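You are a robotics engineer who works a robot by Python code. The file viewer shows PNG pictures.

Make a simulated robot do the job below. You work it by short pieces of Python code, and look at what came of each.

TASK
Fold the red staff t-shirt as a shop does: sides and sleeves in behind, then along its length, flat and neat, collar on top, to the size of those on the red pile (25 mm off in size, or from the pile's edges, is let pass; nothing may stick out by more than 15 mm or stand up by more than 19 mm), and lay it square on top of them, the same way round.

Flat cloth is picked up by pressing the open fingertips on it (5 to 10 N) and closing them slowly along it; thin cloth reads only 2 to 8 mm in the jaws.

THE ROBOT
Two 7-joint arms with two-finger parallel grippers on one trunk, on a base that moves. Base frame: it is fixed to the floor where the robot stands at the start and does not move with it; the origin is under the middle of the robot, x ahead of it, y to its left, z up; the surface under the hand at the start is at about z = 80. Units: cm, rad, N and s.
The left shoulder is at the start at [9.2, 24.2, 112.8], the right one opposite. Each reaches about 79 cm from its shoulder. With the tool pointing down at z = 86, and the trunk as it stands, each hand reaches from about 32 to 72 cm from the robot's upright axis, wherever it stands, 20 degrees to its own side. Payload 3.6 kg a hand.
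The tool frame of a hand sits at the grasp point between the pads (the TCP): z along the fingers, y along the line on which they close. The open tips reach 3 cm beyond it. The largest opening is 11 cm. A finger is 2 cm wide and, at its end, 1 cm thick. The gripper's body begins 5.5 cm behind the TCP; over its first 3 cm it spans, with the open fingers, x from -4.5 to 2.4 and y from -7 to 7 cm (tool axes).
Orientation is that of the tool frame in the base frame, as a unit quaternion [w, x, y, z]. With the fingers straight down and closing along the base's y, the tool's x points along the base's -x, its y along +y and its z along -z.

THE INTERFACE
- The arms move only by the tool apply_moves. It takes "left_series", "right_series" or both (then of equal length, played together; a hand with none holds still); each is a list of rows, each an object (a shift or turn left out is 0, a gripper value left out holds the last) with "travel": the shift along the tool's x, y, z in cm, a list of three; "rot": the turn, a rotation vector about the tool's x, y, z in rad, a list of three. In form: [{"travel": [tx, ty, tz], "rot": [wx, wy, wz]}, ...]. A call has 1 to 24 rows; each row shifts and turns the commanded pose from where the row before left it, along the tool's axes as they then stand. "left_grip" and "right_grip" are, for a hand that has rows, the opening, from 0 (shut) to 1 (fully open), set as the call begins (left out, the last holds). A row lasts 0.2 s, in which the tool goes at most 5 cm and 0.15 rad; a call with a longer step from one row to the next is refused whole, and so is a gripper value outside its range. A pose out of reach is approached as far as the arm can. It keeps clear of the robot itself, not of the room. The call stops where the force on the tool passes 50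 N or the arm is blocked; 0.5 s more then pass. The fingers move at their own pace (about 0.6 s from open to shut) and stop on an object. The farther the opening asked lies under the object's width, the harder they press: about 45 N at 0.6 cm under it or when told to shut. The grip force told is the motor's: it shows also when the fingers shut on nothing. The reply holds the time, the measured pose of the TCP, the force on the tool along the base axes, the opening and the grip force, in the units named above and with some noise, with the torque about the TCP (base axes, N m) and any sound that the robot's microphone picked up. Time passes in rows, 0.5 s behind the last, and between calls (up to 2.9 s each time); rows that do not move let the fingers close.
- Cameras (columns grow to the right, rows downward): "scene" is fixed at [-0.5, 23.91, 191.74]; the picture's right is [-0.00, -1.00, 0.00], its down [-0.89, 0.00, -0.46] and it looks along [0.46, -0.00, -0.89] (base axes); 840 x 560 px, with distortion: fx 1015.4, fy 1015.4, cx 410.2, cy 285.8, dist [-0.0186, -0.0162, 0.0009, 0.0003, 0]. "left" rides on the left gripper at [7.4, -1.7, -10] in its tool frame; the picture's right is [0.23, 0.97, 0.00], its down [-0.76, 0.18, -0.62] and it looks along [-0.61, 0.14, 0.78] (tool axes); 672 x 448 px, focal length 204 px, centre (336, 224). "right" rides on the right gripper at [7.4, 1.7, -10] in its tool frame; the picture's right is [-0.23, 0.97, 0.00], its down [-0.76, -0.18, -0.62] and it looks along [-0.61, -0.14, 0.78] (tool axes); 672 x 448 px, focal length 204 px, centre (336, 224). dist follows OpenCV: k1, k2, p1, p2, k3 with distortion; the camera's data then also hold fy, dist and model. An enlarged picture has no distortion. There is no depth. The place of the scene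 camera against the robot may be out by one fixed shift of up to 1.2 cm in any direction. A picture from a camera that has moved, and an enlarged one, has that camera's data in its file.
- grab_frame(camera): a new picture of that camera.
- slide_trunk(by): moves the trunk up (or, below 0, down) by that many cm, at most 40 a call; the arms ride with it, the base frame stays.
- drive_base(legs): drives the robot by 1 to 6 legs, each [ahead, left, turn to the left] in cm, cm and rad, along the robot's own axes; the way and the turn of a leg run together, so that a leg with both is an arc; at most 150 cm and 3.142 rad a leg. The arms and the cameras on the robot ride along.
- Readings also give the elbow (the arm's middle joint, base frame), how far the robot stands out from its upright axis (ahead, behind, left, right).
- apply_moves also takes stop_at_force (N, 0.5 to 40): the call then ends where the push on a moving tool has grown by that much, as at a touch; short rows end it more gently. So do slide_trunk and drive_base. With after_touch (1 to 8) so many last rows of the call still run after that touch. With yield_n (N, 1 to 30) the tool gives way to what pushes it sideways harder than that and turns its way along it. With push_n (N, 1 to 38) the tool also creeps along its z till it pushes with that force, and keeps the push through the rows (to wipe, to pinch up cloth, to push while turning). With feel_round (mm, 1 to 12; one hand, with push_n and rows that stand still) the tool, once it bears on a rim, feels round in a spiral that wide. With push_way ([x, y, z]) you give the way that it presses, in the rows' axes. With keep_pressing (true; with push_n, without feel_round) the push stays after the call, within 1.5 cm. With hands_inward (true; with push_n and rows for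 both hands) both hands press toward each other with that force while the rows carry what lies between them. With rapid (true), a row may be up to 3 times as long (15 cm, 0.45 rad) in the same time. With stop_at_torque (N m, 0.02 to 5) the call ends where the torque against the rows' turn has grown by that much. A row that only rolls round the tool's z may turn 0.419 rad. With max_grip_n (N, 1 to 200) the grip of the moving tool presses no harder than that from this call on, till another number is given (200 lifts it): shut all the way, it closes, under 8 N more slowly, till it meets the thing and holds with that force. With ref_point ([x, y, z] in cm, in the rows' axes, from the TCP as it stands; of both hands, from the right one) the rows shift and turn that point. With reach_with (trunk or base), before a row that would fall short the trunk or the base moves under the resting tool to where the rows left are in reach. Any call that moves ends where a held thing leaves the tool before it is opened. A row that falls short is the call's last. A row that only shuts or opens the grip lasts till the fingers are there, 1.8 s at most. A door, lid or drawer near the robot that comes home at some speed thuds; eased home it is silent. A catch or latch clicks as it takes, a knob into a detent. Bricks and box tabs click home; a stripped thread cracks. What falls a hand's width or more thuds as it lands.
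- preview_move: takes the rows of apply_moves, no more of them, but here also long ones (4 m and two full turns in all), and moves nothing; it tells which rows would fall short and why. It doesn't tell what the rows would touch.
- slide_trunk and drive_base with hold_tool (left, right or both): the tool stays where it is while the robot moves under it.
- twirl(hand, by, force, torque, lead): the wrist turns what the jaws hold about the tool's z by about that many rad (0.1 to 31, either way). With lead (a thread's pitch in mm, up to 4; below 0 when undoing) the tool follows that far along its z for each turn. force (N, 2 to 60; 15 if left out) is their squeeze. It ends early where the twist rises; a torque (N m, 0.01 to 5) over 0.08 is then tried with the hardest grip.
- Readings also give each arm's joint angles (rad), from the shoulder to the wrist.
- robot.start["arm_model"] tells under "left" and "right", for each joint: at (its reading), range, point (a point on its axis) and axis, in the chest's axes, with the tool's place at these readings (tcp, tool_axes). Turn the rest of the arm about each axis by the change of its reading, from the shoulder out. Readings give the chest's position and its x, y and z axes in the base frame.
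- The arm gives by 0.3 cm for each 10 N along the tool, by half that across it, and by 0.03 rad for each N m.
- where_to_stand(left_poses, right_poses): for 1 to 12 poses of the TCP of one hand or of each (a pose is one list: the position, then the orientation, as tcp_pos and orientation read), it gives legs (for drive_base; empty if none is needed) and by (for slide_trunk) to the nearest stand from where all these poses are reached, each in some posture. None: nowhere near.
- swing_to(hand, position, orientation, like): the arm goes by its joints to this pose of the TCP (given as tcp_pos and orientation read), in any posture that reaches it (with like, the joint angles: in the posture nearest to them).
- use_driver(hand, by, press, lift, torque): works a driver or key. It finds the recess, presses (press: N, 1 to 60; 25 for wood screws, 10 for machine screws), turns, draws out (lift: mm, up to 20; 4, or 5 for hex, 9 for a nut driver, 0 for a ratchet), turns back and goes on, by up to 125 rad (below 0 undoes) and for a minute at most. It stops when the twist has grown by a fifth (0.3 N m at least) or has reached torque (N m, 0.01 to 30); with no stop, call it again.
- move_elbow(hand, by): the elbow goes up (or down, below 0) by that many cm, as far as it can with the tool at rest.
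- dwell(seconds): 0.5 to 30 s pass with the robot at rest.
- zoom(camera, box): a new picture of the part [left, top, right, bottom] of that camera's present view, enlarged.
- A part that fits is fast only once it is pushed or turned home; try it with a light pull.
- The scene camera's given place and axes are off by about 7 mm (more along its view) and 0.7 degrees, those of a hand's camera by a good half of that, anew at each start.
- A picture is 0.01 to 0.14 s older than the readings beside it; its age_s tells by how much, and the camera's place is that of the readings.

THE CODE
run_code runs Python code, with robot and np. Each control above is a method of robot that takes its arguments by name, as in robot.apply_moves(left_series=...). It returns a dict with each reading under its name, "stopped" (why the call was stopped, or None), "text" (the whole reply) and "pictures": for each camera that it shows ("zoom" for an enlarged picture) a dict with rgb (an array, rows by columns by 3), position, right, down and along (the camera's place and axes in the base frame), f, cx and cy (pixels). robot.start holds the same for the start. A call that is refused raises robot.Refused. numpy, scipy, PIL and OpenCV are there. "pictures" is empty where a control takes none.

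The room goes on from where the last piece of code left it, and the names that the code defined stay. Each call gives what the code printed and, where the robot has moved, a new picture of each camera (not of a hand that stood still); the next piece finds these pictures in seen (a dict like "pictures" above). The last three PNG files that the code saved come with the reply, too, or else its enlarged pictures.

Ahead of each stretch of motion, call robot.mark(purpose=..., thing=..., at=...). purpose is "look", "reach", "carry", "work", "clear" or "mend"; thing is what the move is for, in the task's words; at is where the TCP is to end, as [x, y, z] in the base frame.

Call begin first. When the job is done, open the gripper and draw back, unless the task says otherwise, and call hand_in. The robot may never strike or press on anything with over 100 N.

Request:
begin()

```text
The code runs in /workdir/runs/start0.
time: 0.0
left_tcp_pos: [31.74, 41.11, 113.05]
left_orientation: [0.001, 0.003, 1.0, -0.001]
left_ft_force: [0.0, 0.0, 0.0]
left_ft_torque: [0.0, 0.0, 0.0]
left_width: 11.0
left_grasp_force: 0.1
left_joint angles: [0.609, 2.349, -0.197, 2.136, 2.866, -1.735, 0.798]
left_elbow: [3.3, 46.81, 133.69]
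right_tcp_pos: [35.05, 0.83, 101.43]
right_orientation: [0.002, 0.002, 1.0, 0.003]
right_ft_force: [0.0, 0.0, 0.0]
right_ft_torque: [0.0, 0.0, 0.0]
right_width: 11.0
right_grasp_force: 0.1
right_joint angles: [2.204, 0.204, -1.7, 2.033, 2.416, -1.616, 2.25]
right_elbow: [37.61, -27.69, 125.49]
trunk travel left (down, up): [-24.5, 51.8]
robot x, y, heading: [0.17, 0.2, -0.003]
stands out: [45.0, 27.0, 54.0, 34.0]
chest position: [7.28, 0.04, 113.23]
chest axes: [[0.9796, 0.0, -0.2012], [0.0, 1.0, -0.0002], [0.2012, 0.0002, 0.9796]]
at 0 s; pictures: scene, right, left
```

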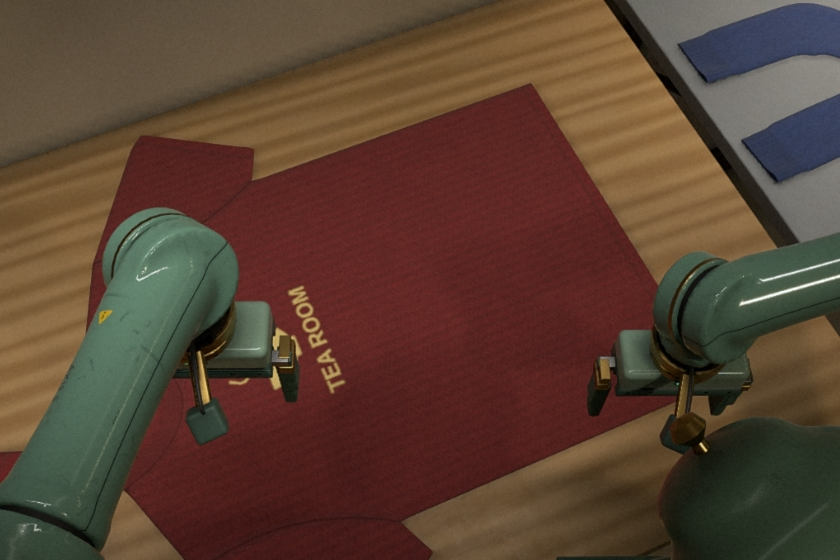

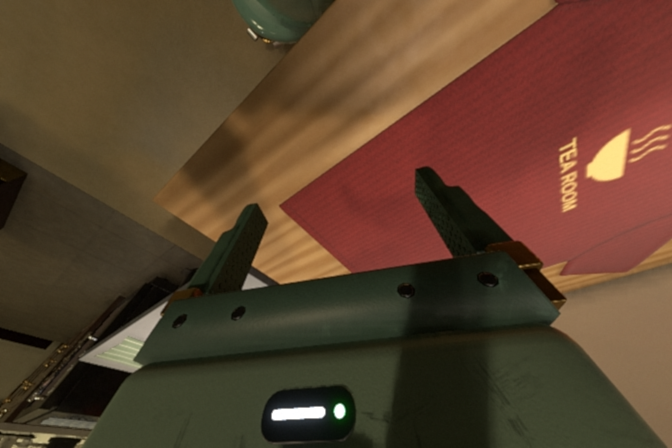

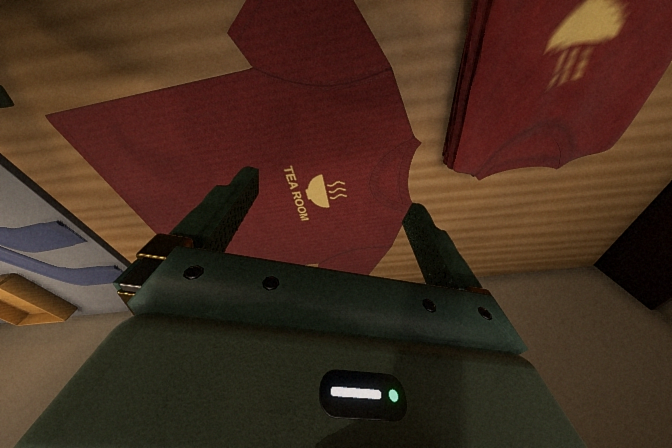

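```python
import numpy as np, cv2
from PIL import Image
print(robot.start.keys())
for k,p in robot.start['pictures'].items():
    print(k,{a:(b if a!='rgb' else b.shape) for a,b in p.items()})
print(robot.start['arm_model'])
print(robot.start['text'])
S0=robot.start['pictures']
for k in ['left','right']:
    Image.fromarray(S0[k]['rgb']).resize((1344,896),Image.LANCZOS).save(f'{k}0.png')
```

```text
dict_keys(['stopped', 'text', 'time', 'left_tcp_pos', 'left_orientation', 'left_ft_force', 'left_ft_torque', 'left_width', 'left_grasp_force', 'left_joint angles', 'left_elbow', 'right_tcp_pos', 'right_orientation', 'right_ft_force', 'right_ft_torque', 'right_width', 'right_grasp_force', 'right_joint angles', 'right_elbow', 'trunk travel left (down, up)', 'robot x, y, heading', 'stands out', 'chest position', 'chest axes', 'pictures', 'arm_model'])
scene {'position': array([ -0.5 ,  23.91, 191.74]), 'right': array([-0.003, -1.   ,  0.   ]), 'down': array([-0.8874,  0.0027, -0.461 ]), 'along': array([ 0.461 , -0.0014, -0.8874]), 'f': 1015.4, 'cx': 410.2, 'cy': 285.8, 'fy': 1015.4, 'dist': array([-0.0186, -0.0162,  0.0009,  0.0003,  0.    ]), 'model': 'radial', 'age_s': 0.107, 'rgb': (560, 840, 3)}
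right {'position': array([ 27.61,   2.5 , 111.4 ]), 'right': array([0.2333, 0.9724, 0.0057]), 'down': array([ 0.7591, -0.1859,  0.6239]), 'along': array([ 0.6078, -0.1412, -0.7814]), 'f': 204.3, 'cx': 336.0, 'cy': 224.0, 'age_s': 0.119, 'rgb': (448, 672, 3)}
left {'position': array([ 24.38,  39.41, 123.15]), 'right': array([-0.2188,  0.9758, -0.0018]), 'down': array([0.7635, 0.1723, 0.6225]), 'along': array([ 0.6078,  0.1348, -0.7827]), 'f': 204.3, 'cx': 336.0, 'cy': 224.0, 'age_s': 0.094, 'rgb': (448, 672, 3)}
{'left': {'at': [0.60842, 2.34939, -0.19687, 2.13541, 2.86548, -1.73416, 0.79674], 'range': [[-1.15192, 2.96706], [-0.40143, 2.56563], [-2.56563, 2.56563], [0.03491, 2.51327], [-2.86234, 2.86234], [-2.86234, 2.86234], [-3.00197, 3.00197]], 'point': [[1.94, 17.35, 0.02], [1.94, 24.15, 0.02], [-1.82, 30.81, 5.42], [-8.01, 46.76, 19.3], [1.24, 46.29, 22.05], [20.08, 41.1, 23.4], [21.2, 41.09, 18.02]], 'axis': [[0.0, -1.0, -0.0002], [0.8203, -0.0001, 0.5719], [0.4016, -0.7118, -0.5762], [0.2387, 0.6888, -0.6845], [-0.9618, 0.2649, -0.0689], [-0.7116, -0.6007, 0.3645], [-0.2029, 0.0018, 0.9792]], 'slides': [False, False, False, False, False, False, False], 'tcp': [23.94, 41.06, 4.8], 'tool_axes': [[-0.9792, 0.006, -0.2029], [0.0062, 1.0, -0.0006], [0.2029, -0.0018, -0.9792]]}, 'right': {'at': [2.2047, 0.2042, -1.69925, 2.03366, 2.41623, -1.616, 2.24886], 'range': [[-1.15192, 2.96706], [-0.40143, 2.56563], [-2.56563, 2.56563], [0.03491, 2.51327], [-2.86234, 2.86234], [-2.86234, 2.86234], [-3.00197, 3.00197]], 'point': [[1.94, -17.39, 0.02], [1.94, -24.19, 0.01], [9.33, -26.09, 5.45], [27.25, -27.69, 18.17], [28.33, -18.11, 17.45], [25.6, 0.68, 12.65], [26.73, 0.71, 7.27]], 'axis': [[0.0, -1.0, -0.0002], [0.5927, 0.0002, -0.8054], [0.7887, -0.2029, 0.5803], [-0.5669, 0.1253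, 0.8142], [-0.1394, 0.9595, -0.2447], [0.764, 0.5436, -0.3475], [0.2055, 0.0057, -0.9786]], 'slides': [False, False, False, False, False, False, False], 'tcp': [29.5, 0.79, -5.94], 'tool_axes': [[-0.9787, 0.0036, -0.2055], [0.0023, 1.0, 0.0063], [0.2055, 0.0057, -0.9786]]}}
time: 0.0
left_tcp_pos: [31.74, 41.11, 113.05]
left_orientation: [0.001, 0.003, 1.0, -0.001]
left_ft_force: [0.0, 0.0, 0.0]
left_ft_torque: [0.0, 0.0, 0.0]
left_width: 11.0
left_grasp_force: 0.1
left_joint angles: [0.609, 2.349, -0.197, 2.136, 2.866, -1.735, 0.798]
left_elbow: [3.3, 46.81, 133.69]
right_tcp_pos: [35.05, 0.83, 101.43]
right_orientation: [0.002, 0.002, 1.0, 0.003]
right_ft_force: [0.0, 0.0, 0.0]
right_ft_torque: [0.0, 0.0, 0.0]
right_width: 11.0
right_grasp_force: 0.1
right_joint angles: [2.204, 0.204, -1.7, 2.033, 2.416, -1.616, 2.25]
right_elbow: [37.61, -27.69, 125.49]
trunk travel left (down, up): [-24.5, 51.8]
robot x, y, heading: [0.17, 0.2, -0.003]
stands out: [45.0, 27.0, 54.0, 34.0]
chest position: [7.28, 0.04, 113.23]
chest axes: [[0.9796, 0.0, -0.2012], [0.0, 1.0, -0.0002], [0.2012, 0.0002, 0.9796]]
at 0 s; pictures: left0.png, right0.png
```

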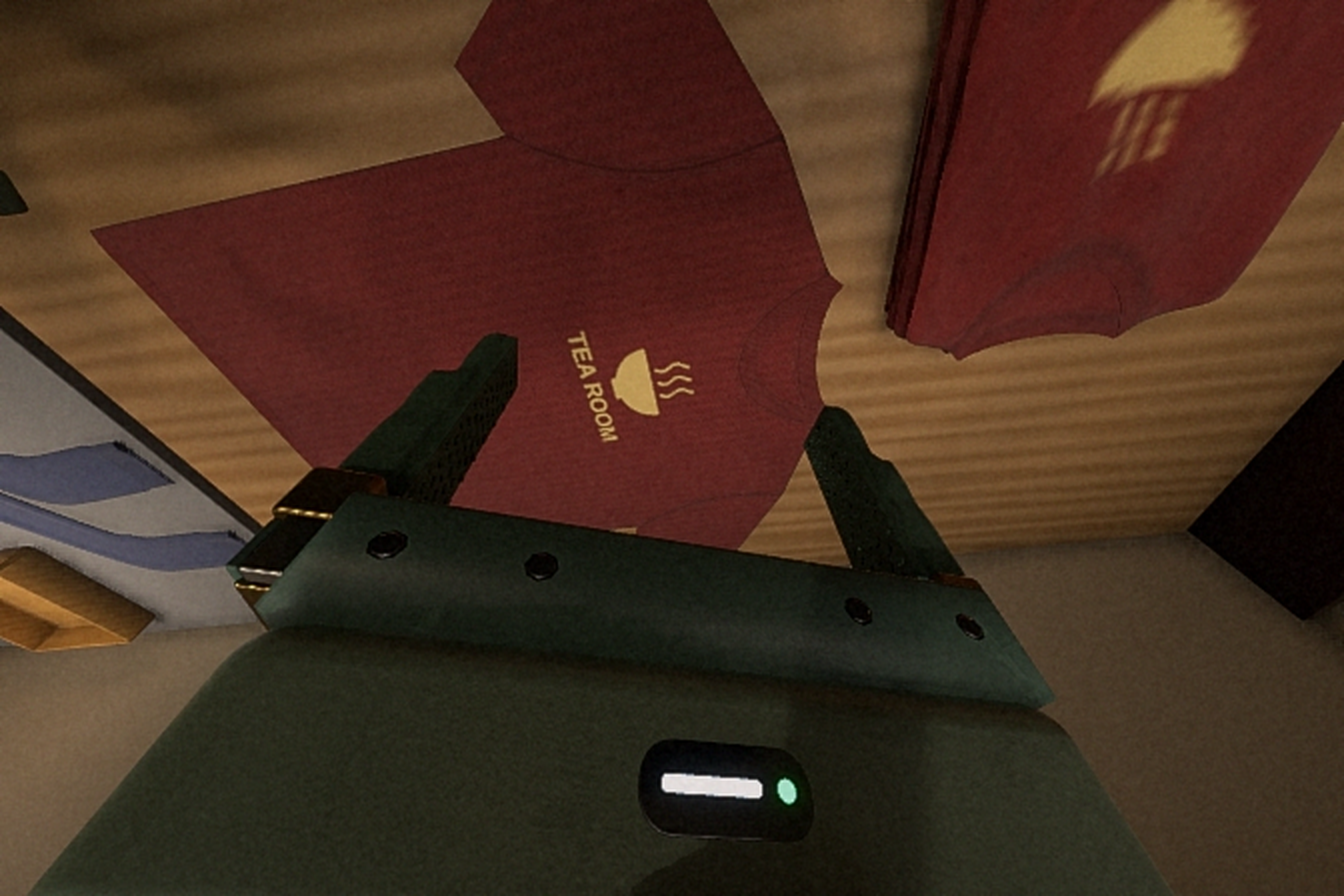

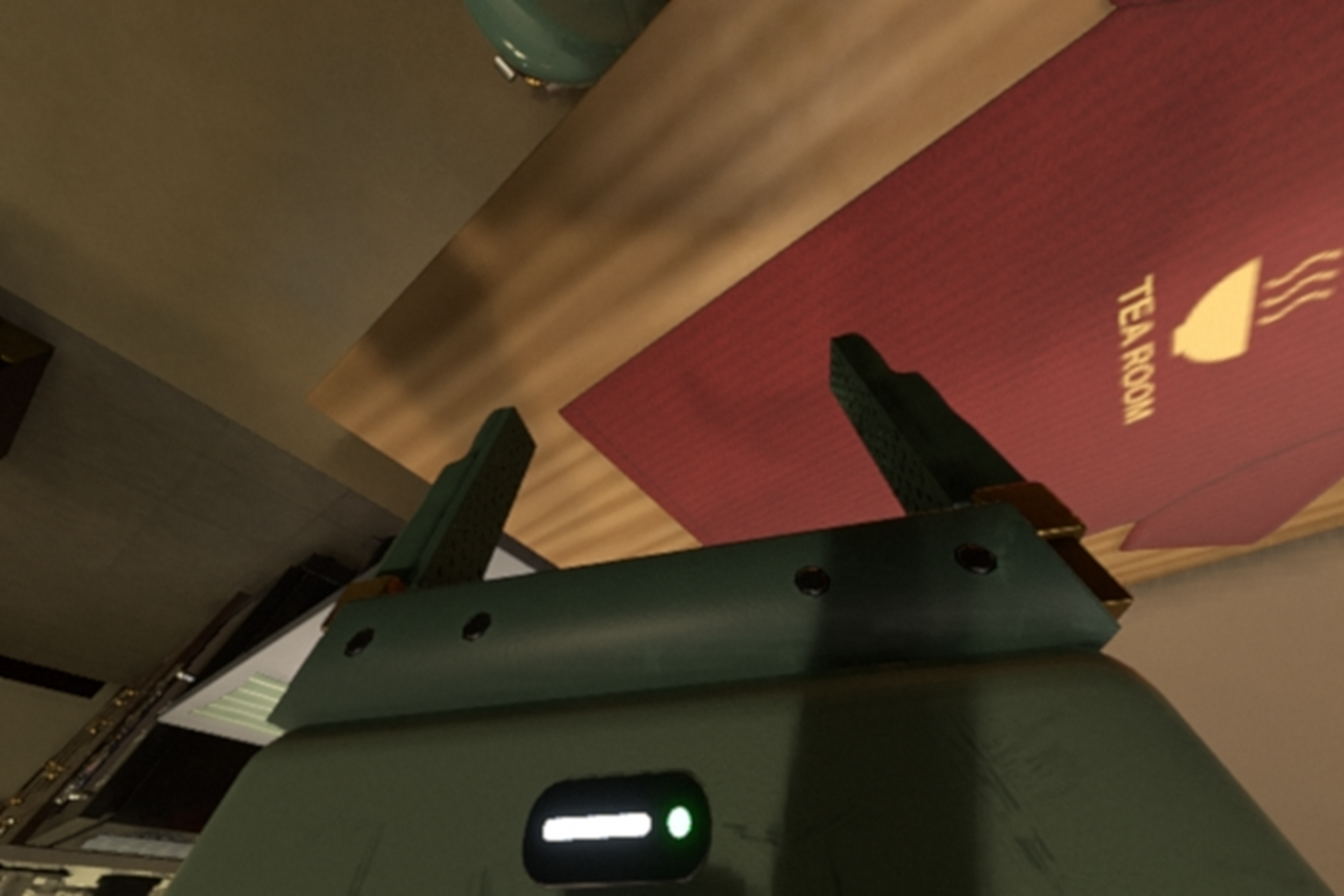

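```python
def proj(p,P):
    P=np.asarray(P,float); d=P-np.asarray(p['position'])
    x=d@np.asarray(p['right']); y=d@np.asarray(p['down']); z=d@np.asarray(p['along'])
    z=np.where(z<1e-3,np.nan,z)
    x=x/z;y=y/z
    if p.get('dist') is not None:
        k1,k2,p1,p2,k3=p['dist']; r2=x*x+y*y
        rad=1+k1*r2+k2*r2**2+k3*r2**3
        x,y=x*rad+2*p1*x*y+p2*(r2+2*x*x), y*rad+p1*(r2+2*y*y)+2*p2*x*y
        x=np.where(r2>1.0,np.nan,x)
    return np.stack([p['f']*x+p['cx'],p.get('fy',p['f'])*y+p['cy']],-1)
def ray(p,u,v):
    x=(u-p['cx'])/p['f']; y=(v-p['cy'])/p.get('fy',p['f'])
    if p.get('dist') is not None:
        q=cv2.undistortPoints(np.array([[[x,y]]],float),np.eye(3),np.array(p['dist'],float))[0,0]; x,y=q
    d=x*np.asarray(p['right'])+y*np.asarray(p['down'])+np.asarray(p['along'])
    return np.asarray(p['position'],float), d/np.linalg.norm(d)
def back(p,u,v,z=80):
    o,d=ray(p,u,v); return o+d*(z-o[2])/d[2]
def tri(obs):
    A=np.zeros((3,3));b=np.zeros(3)
    for p,u,v in obs:
        o,d=ray(p,u,v);M=np.eye(3)-np.outer(d,d);A+=M;b+=M@o
    X=np.linalg.solve(A,b)
    return X,[np.round(proj(p,X)-[u,v],1) for p,u,v in obs]
def ortho(p,z=80,xr=(-10,110),yr=(-40,110),s=8,grid=10,gain=1.0):
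    H=int((xr[1]-xr[0])*s);W=int((yr[1]-yr[0])*s)
    X=xr[1]-(np.arange(H)+.5)/s; Y=yr[1]-(np.arange(W)+.5)/s
    XX,YY=np.meshgrid(X,Y,indexing='ij')
    uv=proj(p,np.stack([XX,YY,np.full_like(XX,z)],-1))
    uv=np.nan_to_num(uv,nan=-100).astype(np.float32)
    im=cv2.remap(p['rgb'],uv[...,0],uv[...,1],cv2.INTER_CUBIC)
    im=np.clip(im.astype(float)*gain,0,255).astype(np.uint8)
    if grid:
        ov=im.copy()
        for x in range(int(np.ceil(xr[0]/grid))*grid,int(xr[1])+1,grid):
            r=int((xr[1]-x)*s);cv2.line(ov,(0,r),(W,r),(255,255,255),1)
        for y in range(int(np.ceil(yr[0]/grid))*grid,int(yr[1])+1,grid):
            c=int((yr[1]-y)*s);cv2.line(ov,(c,0),(c,H),(255,255,255),1)
        im=cv2.addWeighted(im,.75,ov,.25,0)
        for x in range(int(np.ceil(xr[0]/grid))*grid,int(xr[1])+1,grid):
            cv2.putText(im,str(x),(2,int((xr[1]-x)*s)-2),0,.45,(0,255,255),1)
        for y in range(int(np.ceil(yr[0]/grid))*grid,int(yr[1])+1,grid):
            cv2.putText(im,str(y),(int((yr[1]-y)*s)+2,12),0,.45,(0,255,255),1)
    return im
def save(n,im): Image.fromarray(im).save(n)
for k in S0: save(f'o_{k}.png',ortho(S0[k],gain=1.5))
print(tri([(S0['left'],46,116),(S0['right'],280,205.5)]))
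print(tri([(S0['left'],252.5,68),(S0['right'],556,3.5),(S0['scene'],403,520)]))
print(tri([(S0['left'],228,33),(S0['scene'],432,553)]))
```

```text
(array([ 44.14423148, -11.31879441,  81.43507137]), [array([-0.3,  2. ]), array([-0.2, -2.1])])
(array([28.27410338, 25.45768535, 80.75551542]), [array([-3.8, -0.7]), array([-4.1, -1. ]), array([-7.6, -1.4])])
(array([24.85981111, 21.51611484, 78.4135281 ]), [array([-0.6,  1.2]), array([-0.8,  1.6])])
at 0 s; pictures: o_scene.png, o_right.png, o_left.png
```

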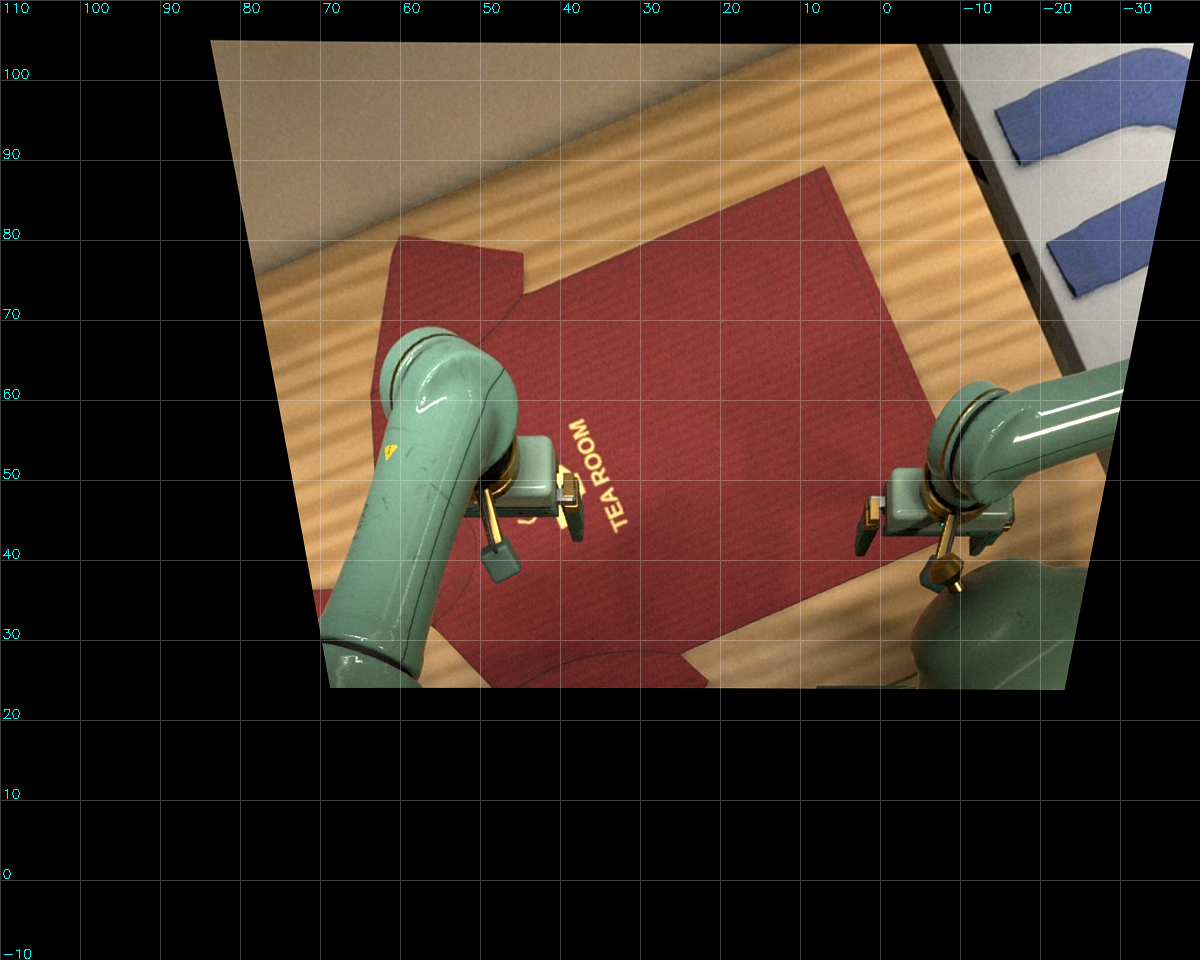

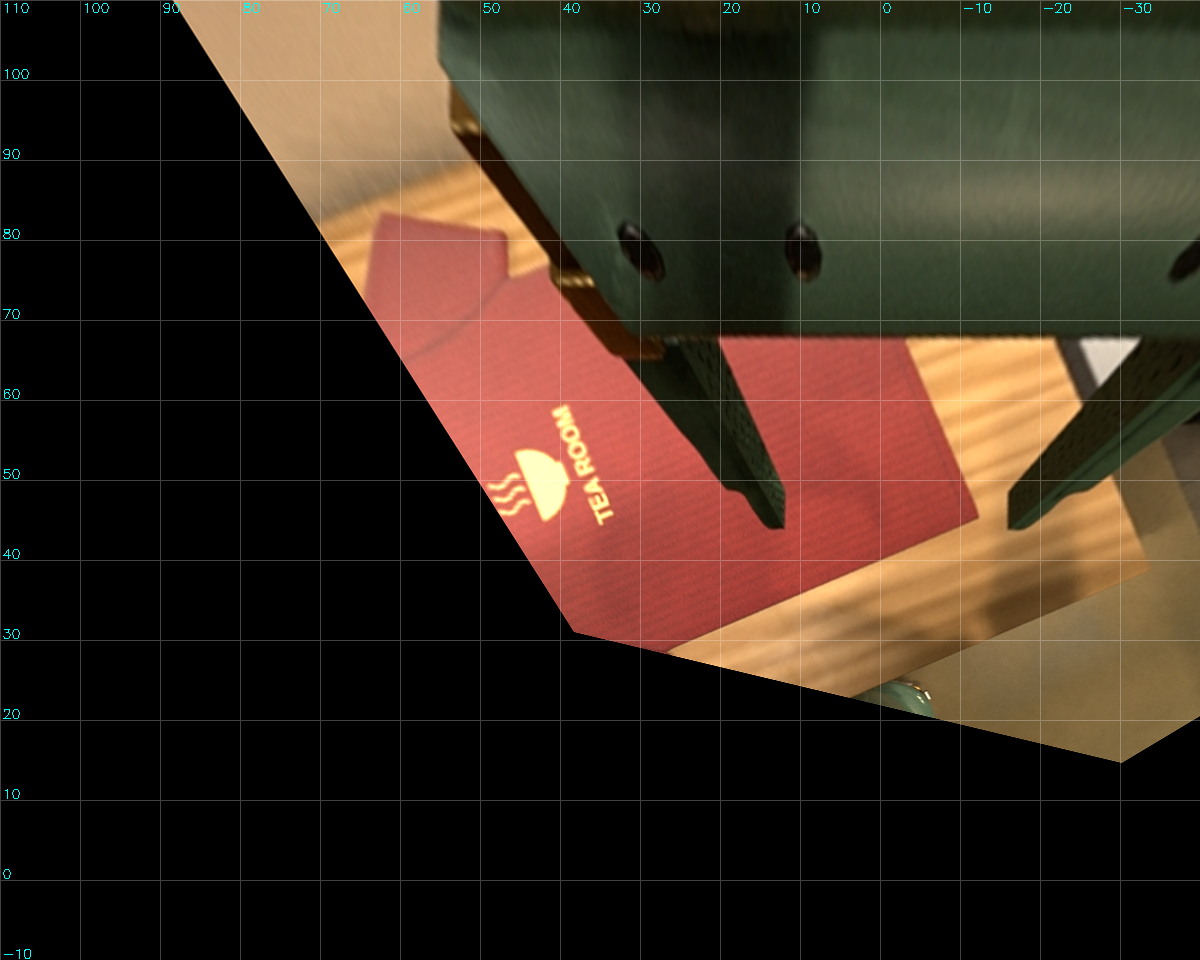

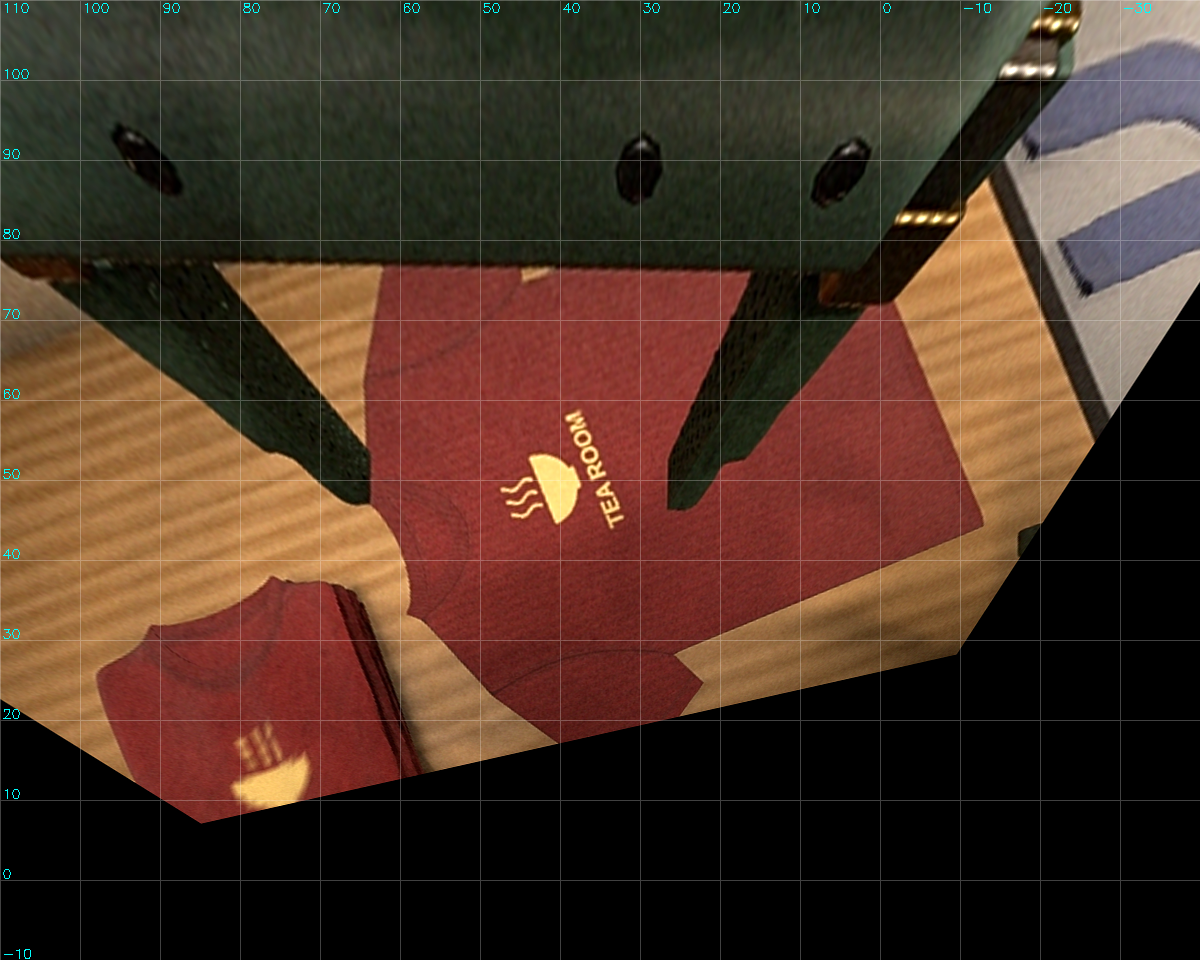

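```python
z1=robot.zoom(camera='left',box=[420,0,672,190])['pictures']['zoom']
z2=robot.zoom(camera='left',box=[330,100,480,220])['pictures']['zoom']
z3=robot.zoom(camera='scene',box=[460,60,600,160])['pictures']['zoom']
for i,z in enumerate([z1,z2,z3]):
    print({a:(b if a!='rgb' else b.shape) for a,b in z.items()})
    save(f'z{i}.png',np.clip(z['rgb']*1.6,0,255).astype(np.uint8))
```

```text
{'position': array([ 24.38,  39.41, 123.15]), 'right': array([-0.2188,  0.9758, -0.0018]), 'down': array([0.7635, 0.1723, 0.6225]), 'along': array([ 0.6078,  0.1348, -0.7827]), 'f': 481.6, 'cx': -120.3, 'cy': 528.2, 'age_s': 0.094, 'rgb': (448, 672, 3)}
{'position': array([ 24.38,  39.41, 123.15]), 'right': array([-0.2188,  0.9758, -0.0018]), 'down': array([0.7635, 0.1723, 0.6225]), 'along': array([ 0.6078,  0.1348, -0.7827]), 'f': 762.5, 'cx': 78.4, 'cy': 462.9, 'age_s': 0.094, 'rgb': (448, 672, 3)}
{'position': array([ -0.5 ,  23.91, 191.74]), 'right': array([-0.003, -1.   ,  0.   ]), 'down': array([-0.8874,  0.0027, -0.461 ]), 'along': array([ 0.461 , -0.0014, -0.8874]), 'f': 5706.6, 'cx': -254.3, 'cy': 1271.6, 'age_s': 0.107, 'rgb': (564, 840, 3)}
at 0 s; pictures: z0.png, z1.png, z2.png
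```

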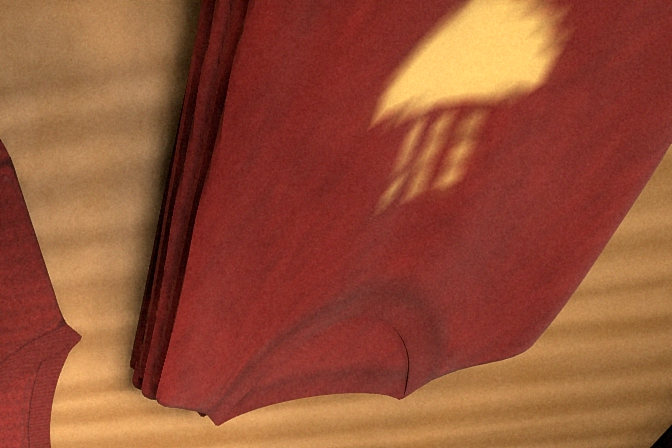

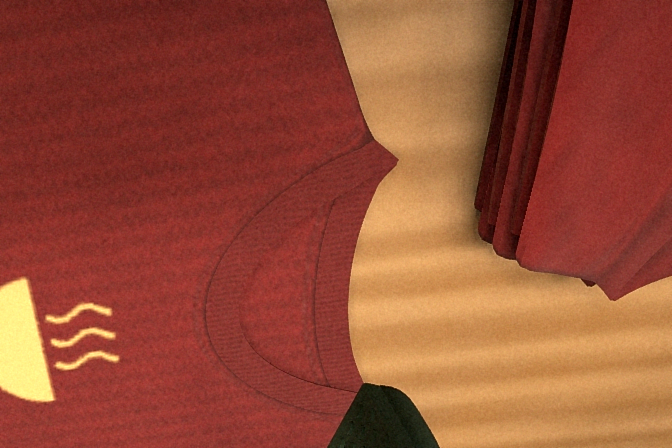

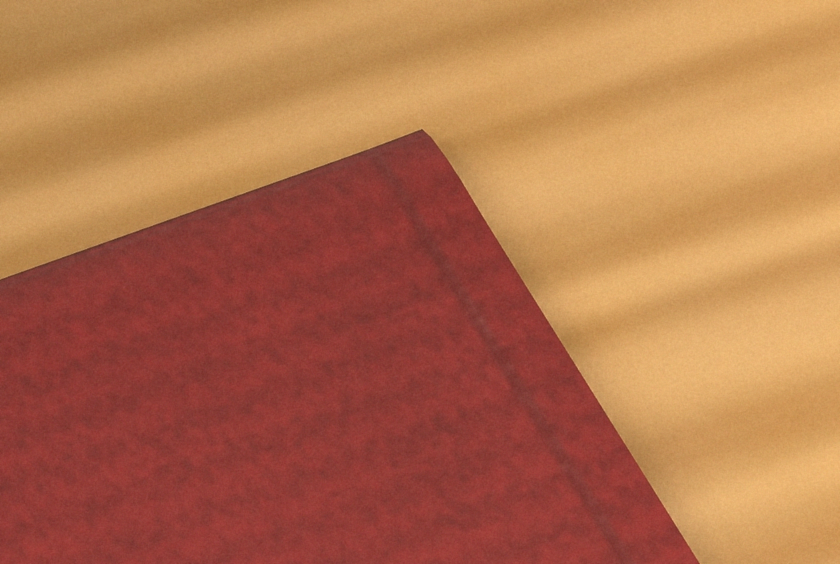

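```python
from scipy.spatial.transform import Rotation as Rot, Slerp
def q2R(q): return Rot.from_quat([q[1],q[2],q[3],q[0]]).as_matrix()
def R2q(R):
    q=Rot.from_matrix(R).as_quat(); return [float(q[3]),float(q[0]),float(q[1]),float(q[2])]
def Rz(a): return Rot.from_rotvec([0,0,a]).as_matrix()
def Ry(a): return Rot.from_rotvec([0,a,0]).as_matrix()
def Rx(a): return Rot.from_rotvec([a,0,0]).as_matrix()
RD=np.array([[-1,0,0],[0,1,0],[0,0,-1.]]).T
def toolR(hand,head=0,tilt=0):
    # jaws close along the heading; camera on the outer side; tilt>0: fingers point ahead
    R=Rz(-np.pi/2 if hand=='left' else np.pi/2)@RD
    return Rz(head)@Ry(-tilt)@R
def rows_from(p0,R0,poses):
    rows=[]
    for p,R in poses:
        rows.append({'travel':[float(a) for a in R0.T@(np.asarray(p)-p0)],'rot':[float(a) for a in Rot.from_matrix(R0.T@R).as_rotvec()]})
        p0,R0=np.asarray(p,float),R
    return rows
st=robot.start
def cur(h,r=None):
    r=r or st
    return np.array(r[h+'_tcp_pos'],float),q2R(r[h+'_orientation'])
print(toolR('left',0,.5))
for x,tilt in [(47,0),(35,.6),(61,0),(63,-.3),(63,-.6),(74,0),(76,-.4)]:
    L=[([x,31.5,83.5],toolR('left',0,tilt))]; R=[([x,-31.5,83.5],toolR('right',0,tilt))]
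    r=robot.preview_move(left_series=rows_from(*cur('left'),L),right_series=rows_from(*cur('right'),R))
    print(x,tilt,r['text'])
    w=robot.where_to_stand(left_poses=[list(L[0][0])+R2q(L[0][1])],right_poses=[list(R[0][0])+R2q(R[0][1])])
    print('   ',w['text'])
```

```text
[[-1.94862473e-16  8.77582562e-01  4.79425539e-01]
 [ 1.00000000e+00  2.22044605e-16  0.00000000e+00]
 [-1.06453854e-16  4.79425539e-01 -8.77582562e-01]]
47 0 every row is in reach
    legs: []
by: 0.0
35 0.6 left hand would fall short: row 1 (row 1: joint 4 at its end (1 is at the shoulder); short by 20.0 cm and 1.047 rad; the last pose is in reach with the trunk moved by 5.0 cm; with reach_with the robot looks for a place from which the rows are in reach)
right hand would fall short: row 1 (row 1: joint 4 at its end (1 is at the shoulder); short by 20.0 cm and 0.908 rad; the last pose is in reach with the trunk moved by 5.0 cm; with reach_with the robot looks for a place from which the rows are in reach)
    legs: []
by: 10.0
61 0 left hand would fall short: row 1 (row 1: joint 1, 2 at its end (1 is at the shoulder); short by 0.6 cm and 0.017 rad; another posture of the arm reaches the last pose; with reach_with the robot looks for a place from which the rows are in reach)
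    legs: []
by: -10.0
63 -0.3 left hand would fall short: row 1 (row 1: joint 1, 2 at its end (1 is at the shoulder); short by 7.0 cm and 0.244 rad; the last pose is in reach with the trunk moved by -10.0 cm; with reach_with the robot looks for a place from which the rows are in reach)
right hand would fall short: row 1 (row 1: the arm is stretched; short by 0.7 cm and 0.017 rad; the last pose is in reach with the trunk moved by -10.0 cm; with reach_with the robot looks for a place from which the rows are in reach)
    legs: [[15.0, -7.5, 0.0]]
by: 0.0
63 -0.6 left hand would fall short: row 1 (row 1: joint 1, 5 at its end (1 is at the shoulder); short by 12.0 cm and 0.454 rad; the last pose is in reach with the trunk moved by -15.0 cm; with reach_with the robot looks for a place from which the rows are in reach)
right hand would fall short: row 1 (row 1: the arm is stretched; short by 6.6 cm and 0.227 rad; the last pose is in reach with the trunk moved by -15.0 cm; with reach_with the robot looks for a place from which the rows are in reach)
    legs: [[22.5, -22.5, 0.0]]
by: 0.0
74 0 left hand would fall short: row 1 (row 1: joint 1, 2 at its end (1 is at the shoulder); short by 12.6 cm and 0.367 rad; the last pose is in reach with the trunk moved by -15.0 cm; with reach_with the robot looks for a place from which the rows are in reach)
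right hand would fall short: row 1 (row 1: the arm is stretched; short by 7.0 cm and 0.209 rad; the last pose is in reach with the trunk moved by -15.0 cm; with reach_with the robot looks for a place from which the rows are in reach)
    legs: [[22.5, -22.5, 0.0]]
by: 0.0
76 -0.4 left hand would fall short: row 1 (row 1: joint 1, 2 at its end (1 is at the shoulder); short by 19.5 cm and 0.576 rad; no clear posture reaches the last pose from here; it does with the base 20.0 cm ahead and 0.0 to the left; with reach_with the robot looks for a place from which the rows are in reach)
right hand would fall short: row 1 (row 1: the arm is stretched; short by 16.3 cm and 0.471 rad; no clear posture reaches the last pose from here; it does with the base 20.0 cm ahead and 0.0 to the left; with reach_with the robot looks for a place from which the rows are in reach)
    legs: None
by: None
at 0 s; pictures: scene
```

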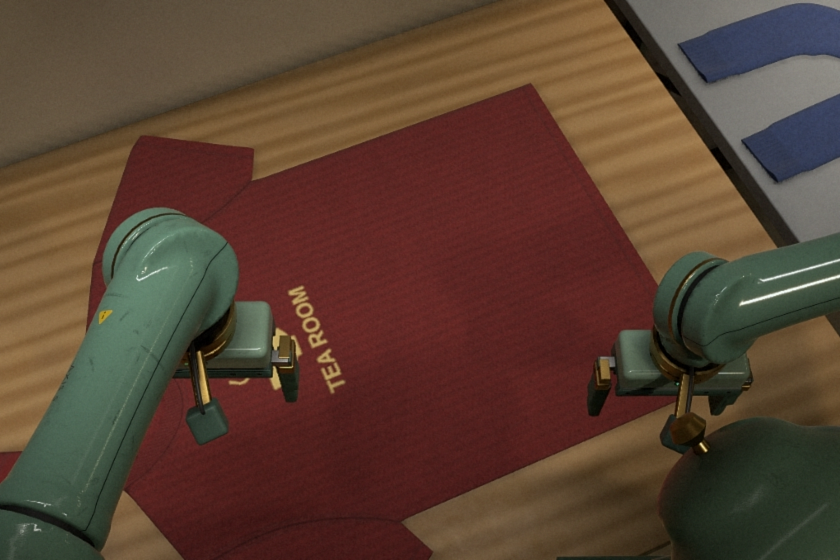

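```python
AM=robot.start['arm_model']
def fk(h,q,full=False):
    m=AM[h]; R=np.eye(3); t=np.zeros(3); pts=[];axs=[]
    for i in range(7):
        a=np.array(m['axis'][i]);a/=np.linalg.norm(a); p=np.array(m['point'][i])
        pts.append(R@p+t);axs.append(R@a)
        Ri=Rot.from_rotvec(a*(q[i]-m['at'][i])).as_matrix()
        t=R@(p-Ri@p)+t; R=R@Ri
    P=R@np.array(m['tcp'])+t; RR=R@np.array(m['tool_axes']).T
    return (P,RR,np.array(pts),np.array(axs)) if full else (P,RR)
def chest(r): return np.array(r['chest position']),np.array(r['chest axes']).T
cp,cR=chest(st)
for h in ['left','right']:
    P,R,pts,_=fk(h,st[h+'_joint angles'],True); print(cR@P+cp, np.round(cR@R,2), np.round((cR@pts.T).T+cp,1))
sc=S0['scene']
def tab(P,a=0.396): return np.array([P[0]*np.cos(a)+P[1]*np.sin(a),-P[0]*np.sin(a)+P[1]*np.cos(a)])
pts={'hem far':back(z3,422,129),'armpit far':back(sc,252,181),'sl far low':back(sc,254,148),'sl far tip':back(sc,140,135.5),'shoulder far':back(sc,93,264),'armpit near':back(sc,403,520),'sl near low':back(sc,432,553),'neck near':back(sc,125,490),'side near':back(sc,660,407),'hem':back(sc,655,283),
'wall1':back(sc,0,168),'wall2':back(sc,490,5),'redge1':back(sc,605,0),'redge2':back(sc,778,245)}
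for k,v in pts.items(): print(k,np.round(v,1),np.round(tab(v),1))
L=S0['left'];Rr=S0['right']
for k,v in {'L hem near':back(L,46,116),'L armpit':back(L,252.5,68),'L sl low':back(L,228,33),'L shoulder':back(L,391,67),'L collar':back(z2,398,159),'L neck':back(z2,373,139),'L backneck':back(z2,349,300),'R hem near':back(Rr,280,205.5),'R armpit':back(Rr,556,3.5),'R tcorner':back(Rr,154,200),'R tedge':back(Rr,290,50)}.items(): print(k,np.round(v,1),np.round(tab(v),1))
for n,b in enumerate([[480,440,720,560],[0,380,240,560]]):
    z=robot.zoom(camera='scene',box=b)['pictures']['zoom']; save(f'z{n}.png',np.clip(z['rgb']*1.6,0,255).astype(np.uint8))
```

```text
[ 31.67544147  41.0891131  113.0995683 ] [[-1.    0.01  0.  ]
 [ 0.01  1.   -0.  ]
 [-0.   -0.   -1.  ]] [[  9.2  17.4 112.9]
 [  9.2  24.2 112.9]
 [  6.6  30.9 118.9]
 [  3.3  46.8 133.7]
 [ 12.9  46.3 134.6]
 [ 31.6  41.1 132.1]
 [ 31.7  41.1 126.6]]
[ 34.99981444   0.82564432 101.44202856] [[-1.    0.01  0.  ]
 [ 0.01  1.    0.01]
 [-0.    0.01 -1.  ]] [[  9.2 -17.3 112.9]
 [  9.2 -24.1 112.9]
 [ 17.5 -26.  116.7]
 [ 37.6 -27.6 125.5]
 [ 38.6 -18.1 124.6]
 [ 34.9   0.7 120.4]
 [ 35.    0.8 114.9]]
hem far [89.2  7.  80. ] [ 85. -28.]
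armpit far [73.1 44.4 80. ] [84.6 12.8]
sl far low [78.4 44.5 80. ] [89.5 10.9]
sl far tip [80.5 60.1 80. ] [97.4 24.4]
shoulder far [60.8 63.6 80. ] [80.6 35.2]
armpit near [28.3 24.6 80. ] [35.6 11.8]
sl near low [24.7 21.5 80. ] [31.  10.3]
neck near [31.8 55.9 80. ] [50.9 39.3]
side near [41.5 -5.4 80. ] [ 36.2 -21. ]
hem [57.9 -6.7 80. ] [ 50.8 -28.5]
wall1 [75.3 78.1 80. ] [99.6 43. ]
wall2 [103.5  12.   80. ] [100.1 -28.8]
redge1 [104.4  -4.8  80. ] [ 94.5 -44.7]
redge2 [ 63.3 -23.   80. ] [ 49.5 -45.6]
L hem near [ 44.4 -12.8  80. ] [ 36.  -28.9]
L armpit [28.3 25.8 80. ] [36.1 12.9]
L sl low [24.7 22.3 80. ] [31.4 11. ]
L shoulder [23.1 48.5 80. ] [40.  35.8]
L collar [33.2 59.3 80. ] [53.5 41.9]
L neck [32.6 57.5 80. ] [52.2 40.5]
L backneck [41.7 60.3 80. ] [61.7 39.6]
R hem near [ 45.4 -12.1  80. ] [ 37.2 -28.7]
R armpit [28.5 26.5 80. ] [36.5 13.5]
R tcorner [ 39.  -33.5  80. ] [ 23.  -45.9]
R tedge [25.4 -2.3 80. ] [ 22.6 -12. ]
at 0 s; pictures: z0.png, z1.png
```

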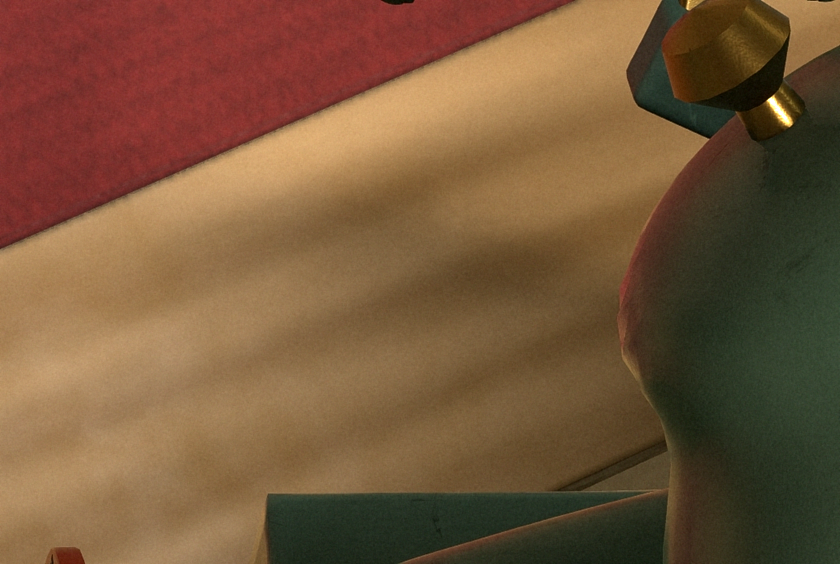

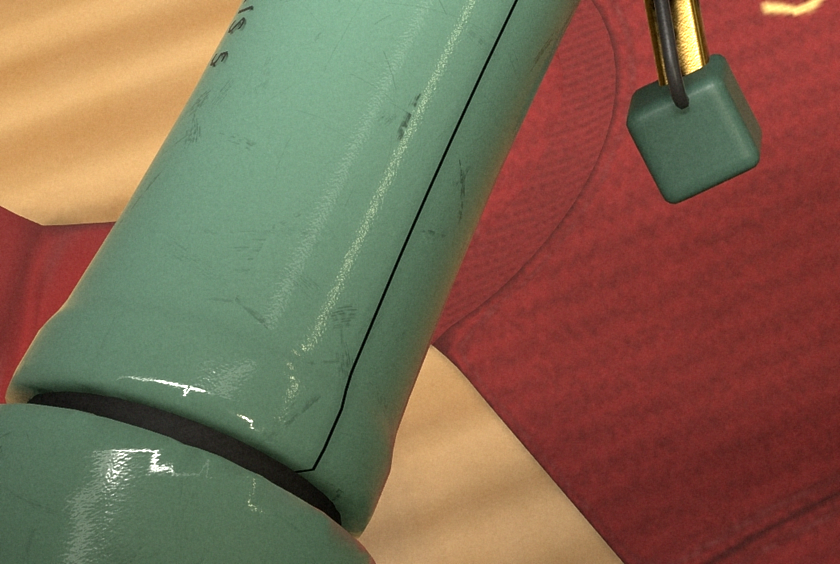

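```python
A=0.403
U=np.array([np.cos(A),np.sin(A),0]);V=np.array([-np.sin(A),np.cos(A),0])
def W(u,v,z): return u*U+v*V+np.array([0,0,z])
def T(P): P=np.asarray(P); return np.array([P@U,P@V,P[2]])
def pose(h,u,v,z,tilt=0): return [float(a) for a in W(u,v,z)]+R2q(toolR(h,A,tilt))
for near,far in [(36,62),(41,67),(47,74),(47,78)]:
    Ls=[pose('left',47,36,83),pose('left',near,36,83.5,.3),pose('left',far,36,83.5,-.3),pose('left',near+27,36,108)]
    Rs=[pose('right',47,-27,83),pose('right',near,-27,83.5,.3),pose('right',far,-27,83.5,-.3),pose('right',near+27,-27,108)]
    w=robot.where_to_stand(left_poses=Ls,right_poses=Rs); print(near,far,w['text'])
```

```text
36 62 legs: [[15.0, 0.0, 0.0], [0.0, 0.0, 0.262]]
by: 10.0
41 67 legs: None
by: None
47 74 legs: None
by: None
47 78 legs: None
by: None
at 0 s; pictures: scene
```

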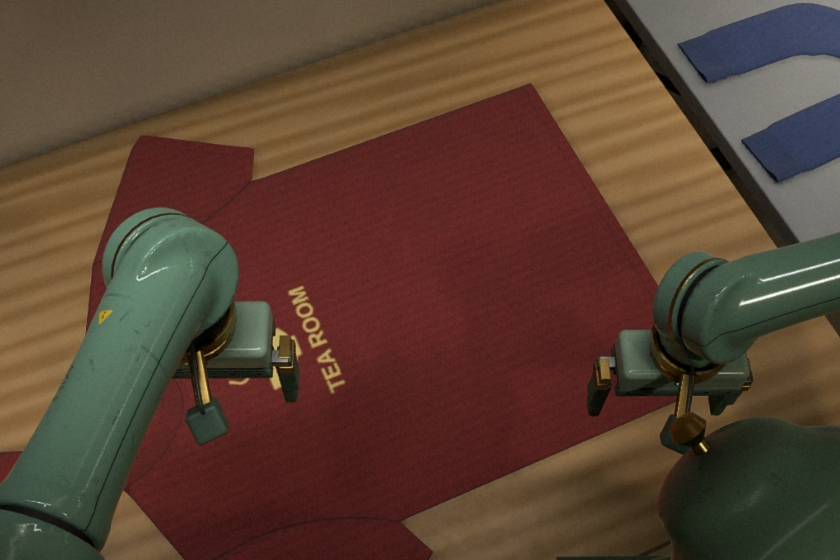

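```python
from scipy.optimize import least_squares
def ik(h,P,R,q0,cp,cR,w=0.02):
    lo,hi=np.array(AM[h]['range']).T
    Pc=cR.T@(np.asarray(P)-cp);Rc=cR.T@R
    def f(q):
        p,r=fk(h,q)
        return np.r_[p-Pc,20*Rot.from_matrix(Rc.T@r).as_rotvec(),w*(q-q0)]
    s=least_squares(f,np.clip(q0,lo+.031,hi-.031),bounds=(lo+.03,hi-.03))
    return s.x,np.linalg.norm(s.fun[:6])
def elbow(h,q,cp,cR): return cR@fk(h,q,True)[2][3]+cp
rng=np.random.default_rng(0)
cp,cR=chest(st)
for h,sg in [('left',1),('right',-1)]:
  for x,z,tilt in [(45,83,0),(36,83.5,.3),(60,83.5,-.3),(61,108,0),(36,108,0)]:
    lo,hi=np.array(AM[h]['range']).T
    sols=[]
    for k in range(8):
        q,e=ik(h,[x,sg*31.5,z],toolR(h,0,tilt),rng.uniform(lo,hi) if k else np.array(st[h+'_joint angles']),cp,cR)
        if e<.2: sols.append(q)
    print(h,x,z,tilt,len(sols))
    for q in sols[:5]: print('    ',np.round(q,2),np.round(elbow(h,q,cp,cR)))
```

```text
left 45 83 0 4
     [-0.81  2.37  0.4   1.97  1.95 -0.87 -0.45] [ 30.  45. 123.]
     [ 0.57  0.66 -0.28  1.97  2.69  2.83  0.81] [21. 43. 90.]
     [-1.08  2.13  0.83  1.97 -1.96  1.24  2.14] [ 27.  49. 116.]
     [ 0.78  0.94 -0.67  1.97 -2.83  2.21  1.51] [22. 48. 98.]
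left 36 83.5 0.3 5
     [ 0.36  1.35 -0.57  2.48  1.33 -1.6  -0.05] [ 13.  54. 105.]
     [-0.59  2.44 -0.04  2.48 -2.83  0.69 -2.82] [ 28.  44. 127.]
     [ 0.03  0.92 -0.06  2.48  1.46 -2.08 -0.15] [ 9. 49. 94.]
     [ 0.85  1.43 -1.11  2.48 -2.71  1.48  2.27] [ 14.  55. 108.]
     [-0.74  1.89  0.35  2.48 -2.62  1.14  2.66] [ 19.  54. 117.]
left 60 83.5 -0.3 6
     [1.22 0.05 0.22 0.75 1.64 2.83 0.09] [37. 26. 99.]
     [ 1.22  0.2  -0.16  0.75  1.5  -2.83 -0.34] [37. 30. 99.]
     [ 1.22  0.19 -0.16  0.75  1.5  -2.83 -0.34] [37. 30. 99.]
     [ 1.87  0.34 -2.54  0.75 -1.19  1.64  1.2 ] [ 39.  33. 113.]
     [1.23 0.04 0.26 0.75 1.61 2.82 0.08] [37. 26. 99.]
left 61 108 0 5
     [-0.84  2.54  1.04  1.1   2.67 -1.94 -0.56] [ 33.  40. 125.]
     [-1.12  2.48  1.61  1.1   2.51 -2.31 -0.27] [ 35.  41. 119.]
     [ 2.19 -0.37  1.86  1.1   0.51  1.99  0.23] [ 37.  15. 124.]
     [-0.84  2.54  1.04  1.1  -1.73  1.94  1.33] [ 33.  40. 125.]
     [ 1.84  0.63 -1.16  1.1  -2.83  2.64  0.92] [ 36.  40. 116.]
left 36 108 0 3
     [ 0.09  2.14  0.4   2.25  2.68 -1.68 -0.28] [ 14.  50. 130.]
     [ 0.06  2.1   0.45  2.25 -1.53  1.73  1.84] [ 14.  50. 129.]
     [ 0.21  2.45  0.12  2.25 -1.15  1.35  1.74] [ 12.  44. 137.]
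right 45 83 0 2
     [ 1.7   1.11 -1.84  1.97  1.85 -1.51 -0.24] [ 25. -51. 111.]
     [ 1.93  1.06 -2.13  1.97 -2.05  1.36  2.09] [ 27. -50. 114.]
right 36 83.5 0.3 6
     [ 1.85  1.42 -2.17  2.48  1.24 -1.34  0.04] [ 16. -55. 112.]
     [0.03 0.62 0.07 2.48 2.83 2.42 1.1 ] [  8. -42.  87.]
     [ 2.19  1.36 -2.54  2.48  1.2  -1.26  0.08] [ 18. -54. 114.]
     [-0.6   2.17  0.09  2.48  0.95 -0.89  0.35] [ 24. -50. 123.]
     [-0.61  2.13  0.11  2.48 -2.65  0.92  2.97] [ 23. -50. 122.]
right 60 83.5 -0.3 4
     [ 1.54  0.48 -1.47  0.75  2.24 -2.11 -0.59] [ 37. -36. 107.]
     [ 1.46 -0.21  1.24  0.75  1.03  2.23  0.27] [ 39. -20. 104.]
     [ 1.25 -0.02  0.43  0.75  0.7  -2.73 -0.7 ] [ 38. -25. 100.]
     [ 1.86  0.35 -2.5   0.75 -1.23  1.65  1.2 ] [ 39. -33. 113.]
right 61 108 0 5
     [ 1.77  0.6  -1.02  1.1   2.57 -2.83  0.13] [ 36. -40. 114.]
     [ 1.78  0.6  -1.03  1.1   2.56 -2.81  0.11] [ 36. -40. 114.]
     [ 1.89 -0.37  1.28  1.1   0.65  2.48 -0.13] [ 39. -15. 117.]
     [ 1.89 -0.37  1.28  1.1   0.65  2.48 -0.13] [ 39. -15. 117.]
     [ 2.06  0.66 -1.62  1.1  -2.23  2.24  1.21] [ 35. -41. 120.]
right 36 108 0 5
     [ 2.3   1.29 -1.62  2.25  2.83 -2.32  0.29] [ 19. -53. 118.]
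     [ 0.2   2.38  0.16  2.25  2.72 -1.41 -0.57] [ 12. -45. 136.]
     [-0.22  1.94  0.81  2.25  2.71 -1.99 -0.  ] [ 16. -53. 124.]
     [ 2.46  1.29 -1.79  2.25 -1.95  2.24  1.76] [ 18. -53. 120.]
     [ 0.22  2.54  0.06  2.25 -1.05  1.27  1.69] [ 12. -42. 139.]
at 0 s; pictures: none, as the robot has not moved
```

```python
def leg_to(r,u,v,head):
    x,y,th=r['robot x, y, heading']; d=W(u,v,0)[:2]-[x,y]; dt=head-th
    m=th+dt/2; k=1 if abs(dt)<1e-6 else (dt/2)/np.sin(dt/2)
    return [float(k*(d[0]*np.cos(m)+d[1]*np.sin(m))),float(k*(-d[0]*np.sin(m)+d[1]*np.cos(m))),float(dt)]
lg=leg_to(st,3,4.5,A);print(lg)
robot.mark(purpose='reach',thing='red staff t-shirt',at=[float(a) for a in W(34.7,45.5,113)])
st=robot.drive_base(legs=[lg]); print(st['text'])
S1=st['pictures']
for k,p in S1.items(): print(k,{a:(b if a!='rgb' else b.shape) for a,b in p.items()})
```

```text
[1.837408100929533, 4.883656814575644, 0.406]
time: 1.9
left_tcp_pos: [14.09, 55.4, 113.04]
left_orientation: [0.001, -0.194, 0.981, -0.002]
left_ft_force: [0.0, 0.3, -0.3]
left_ft_torque: [-0.03, 0.02, -0.01]
left_width: 11.0
left_grasp_force: 0.1
left_joint angles: [0.609, 2.349, -0.197, 2.135, 2.866, -1.735, 0.796]
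left_elbow: [-14.29, 49.6, 133.69]
right_tcp_pos: [32.72, 19.56, 101.39]
right_orientation: [0.001, -0.196, 0.981, 0.003]
right_ft_force: [0.0, 0.2, 0.2]
right_ft_torque: [-0.01, 0.01, 0.01]
right_width: 11.0
right_grasp_force: 0.1
right_joint angles: [2.204, 0.204, -1.7, 2.033, 2.416, -1.616, 2.248]
right_elbow: [46.21, -5.81, 125.51]
trunk travel left (down, up): [-24.5, 51.8]
robot x, y, heading: [0.79, 5.06, 0.4]
stands out: [45.0, 31.0, 54.0, 34.0]
chest position: [7.45, 8.02, 113.23]
chest axes: [[0.9032, 0.3793, -0.2012], [-0.3873, 0.9219, -0.0007], [0.1852, 0.0785, 0.9796]]
at 2 s; pictures: scene, right, left
```

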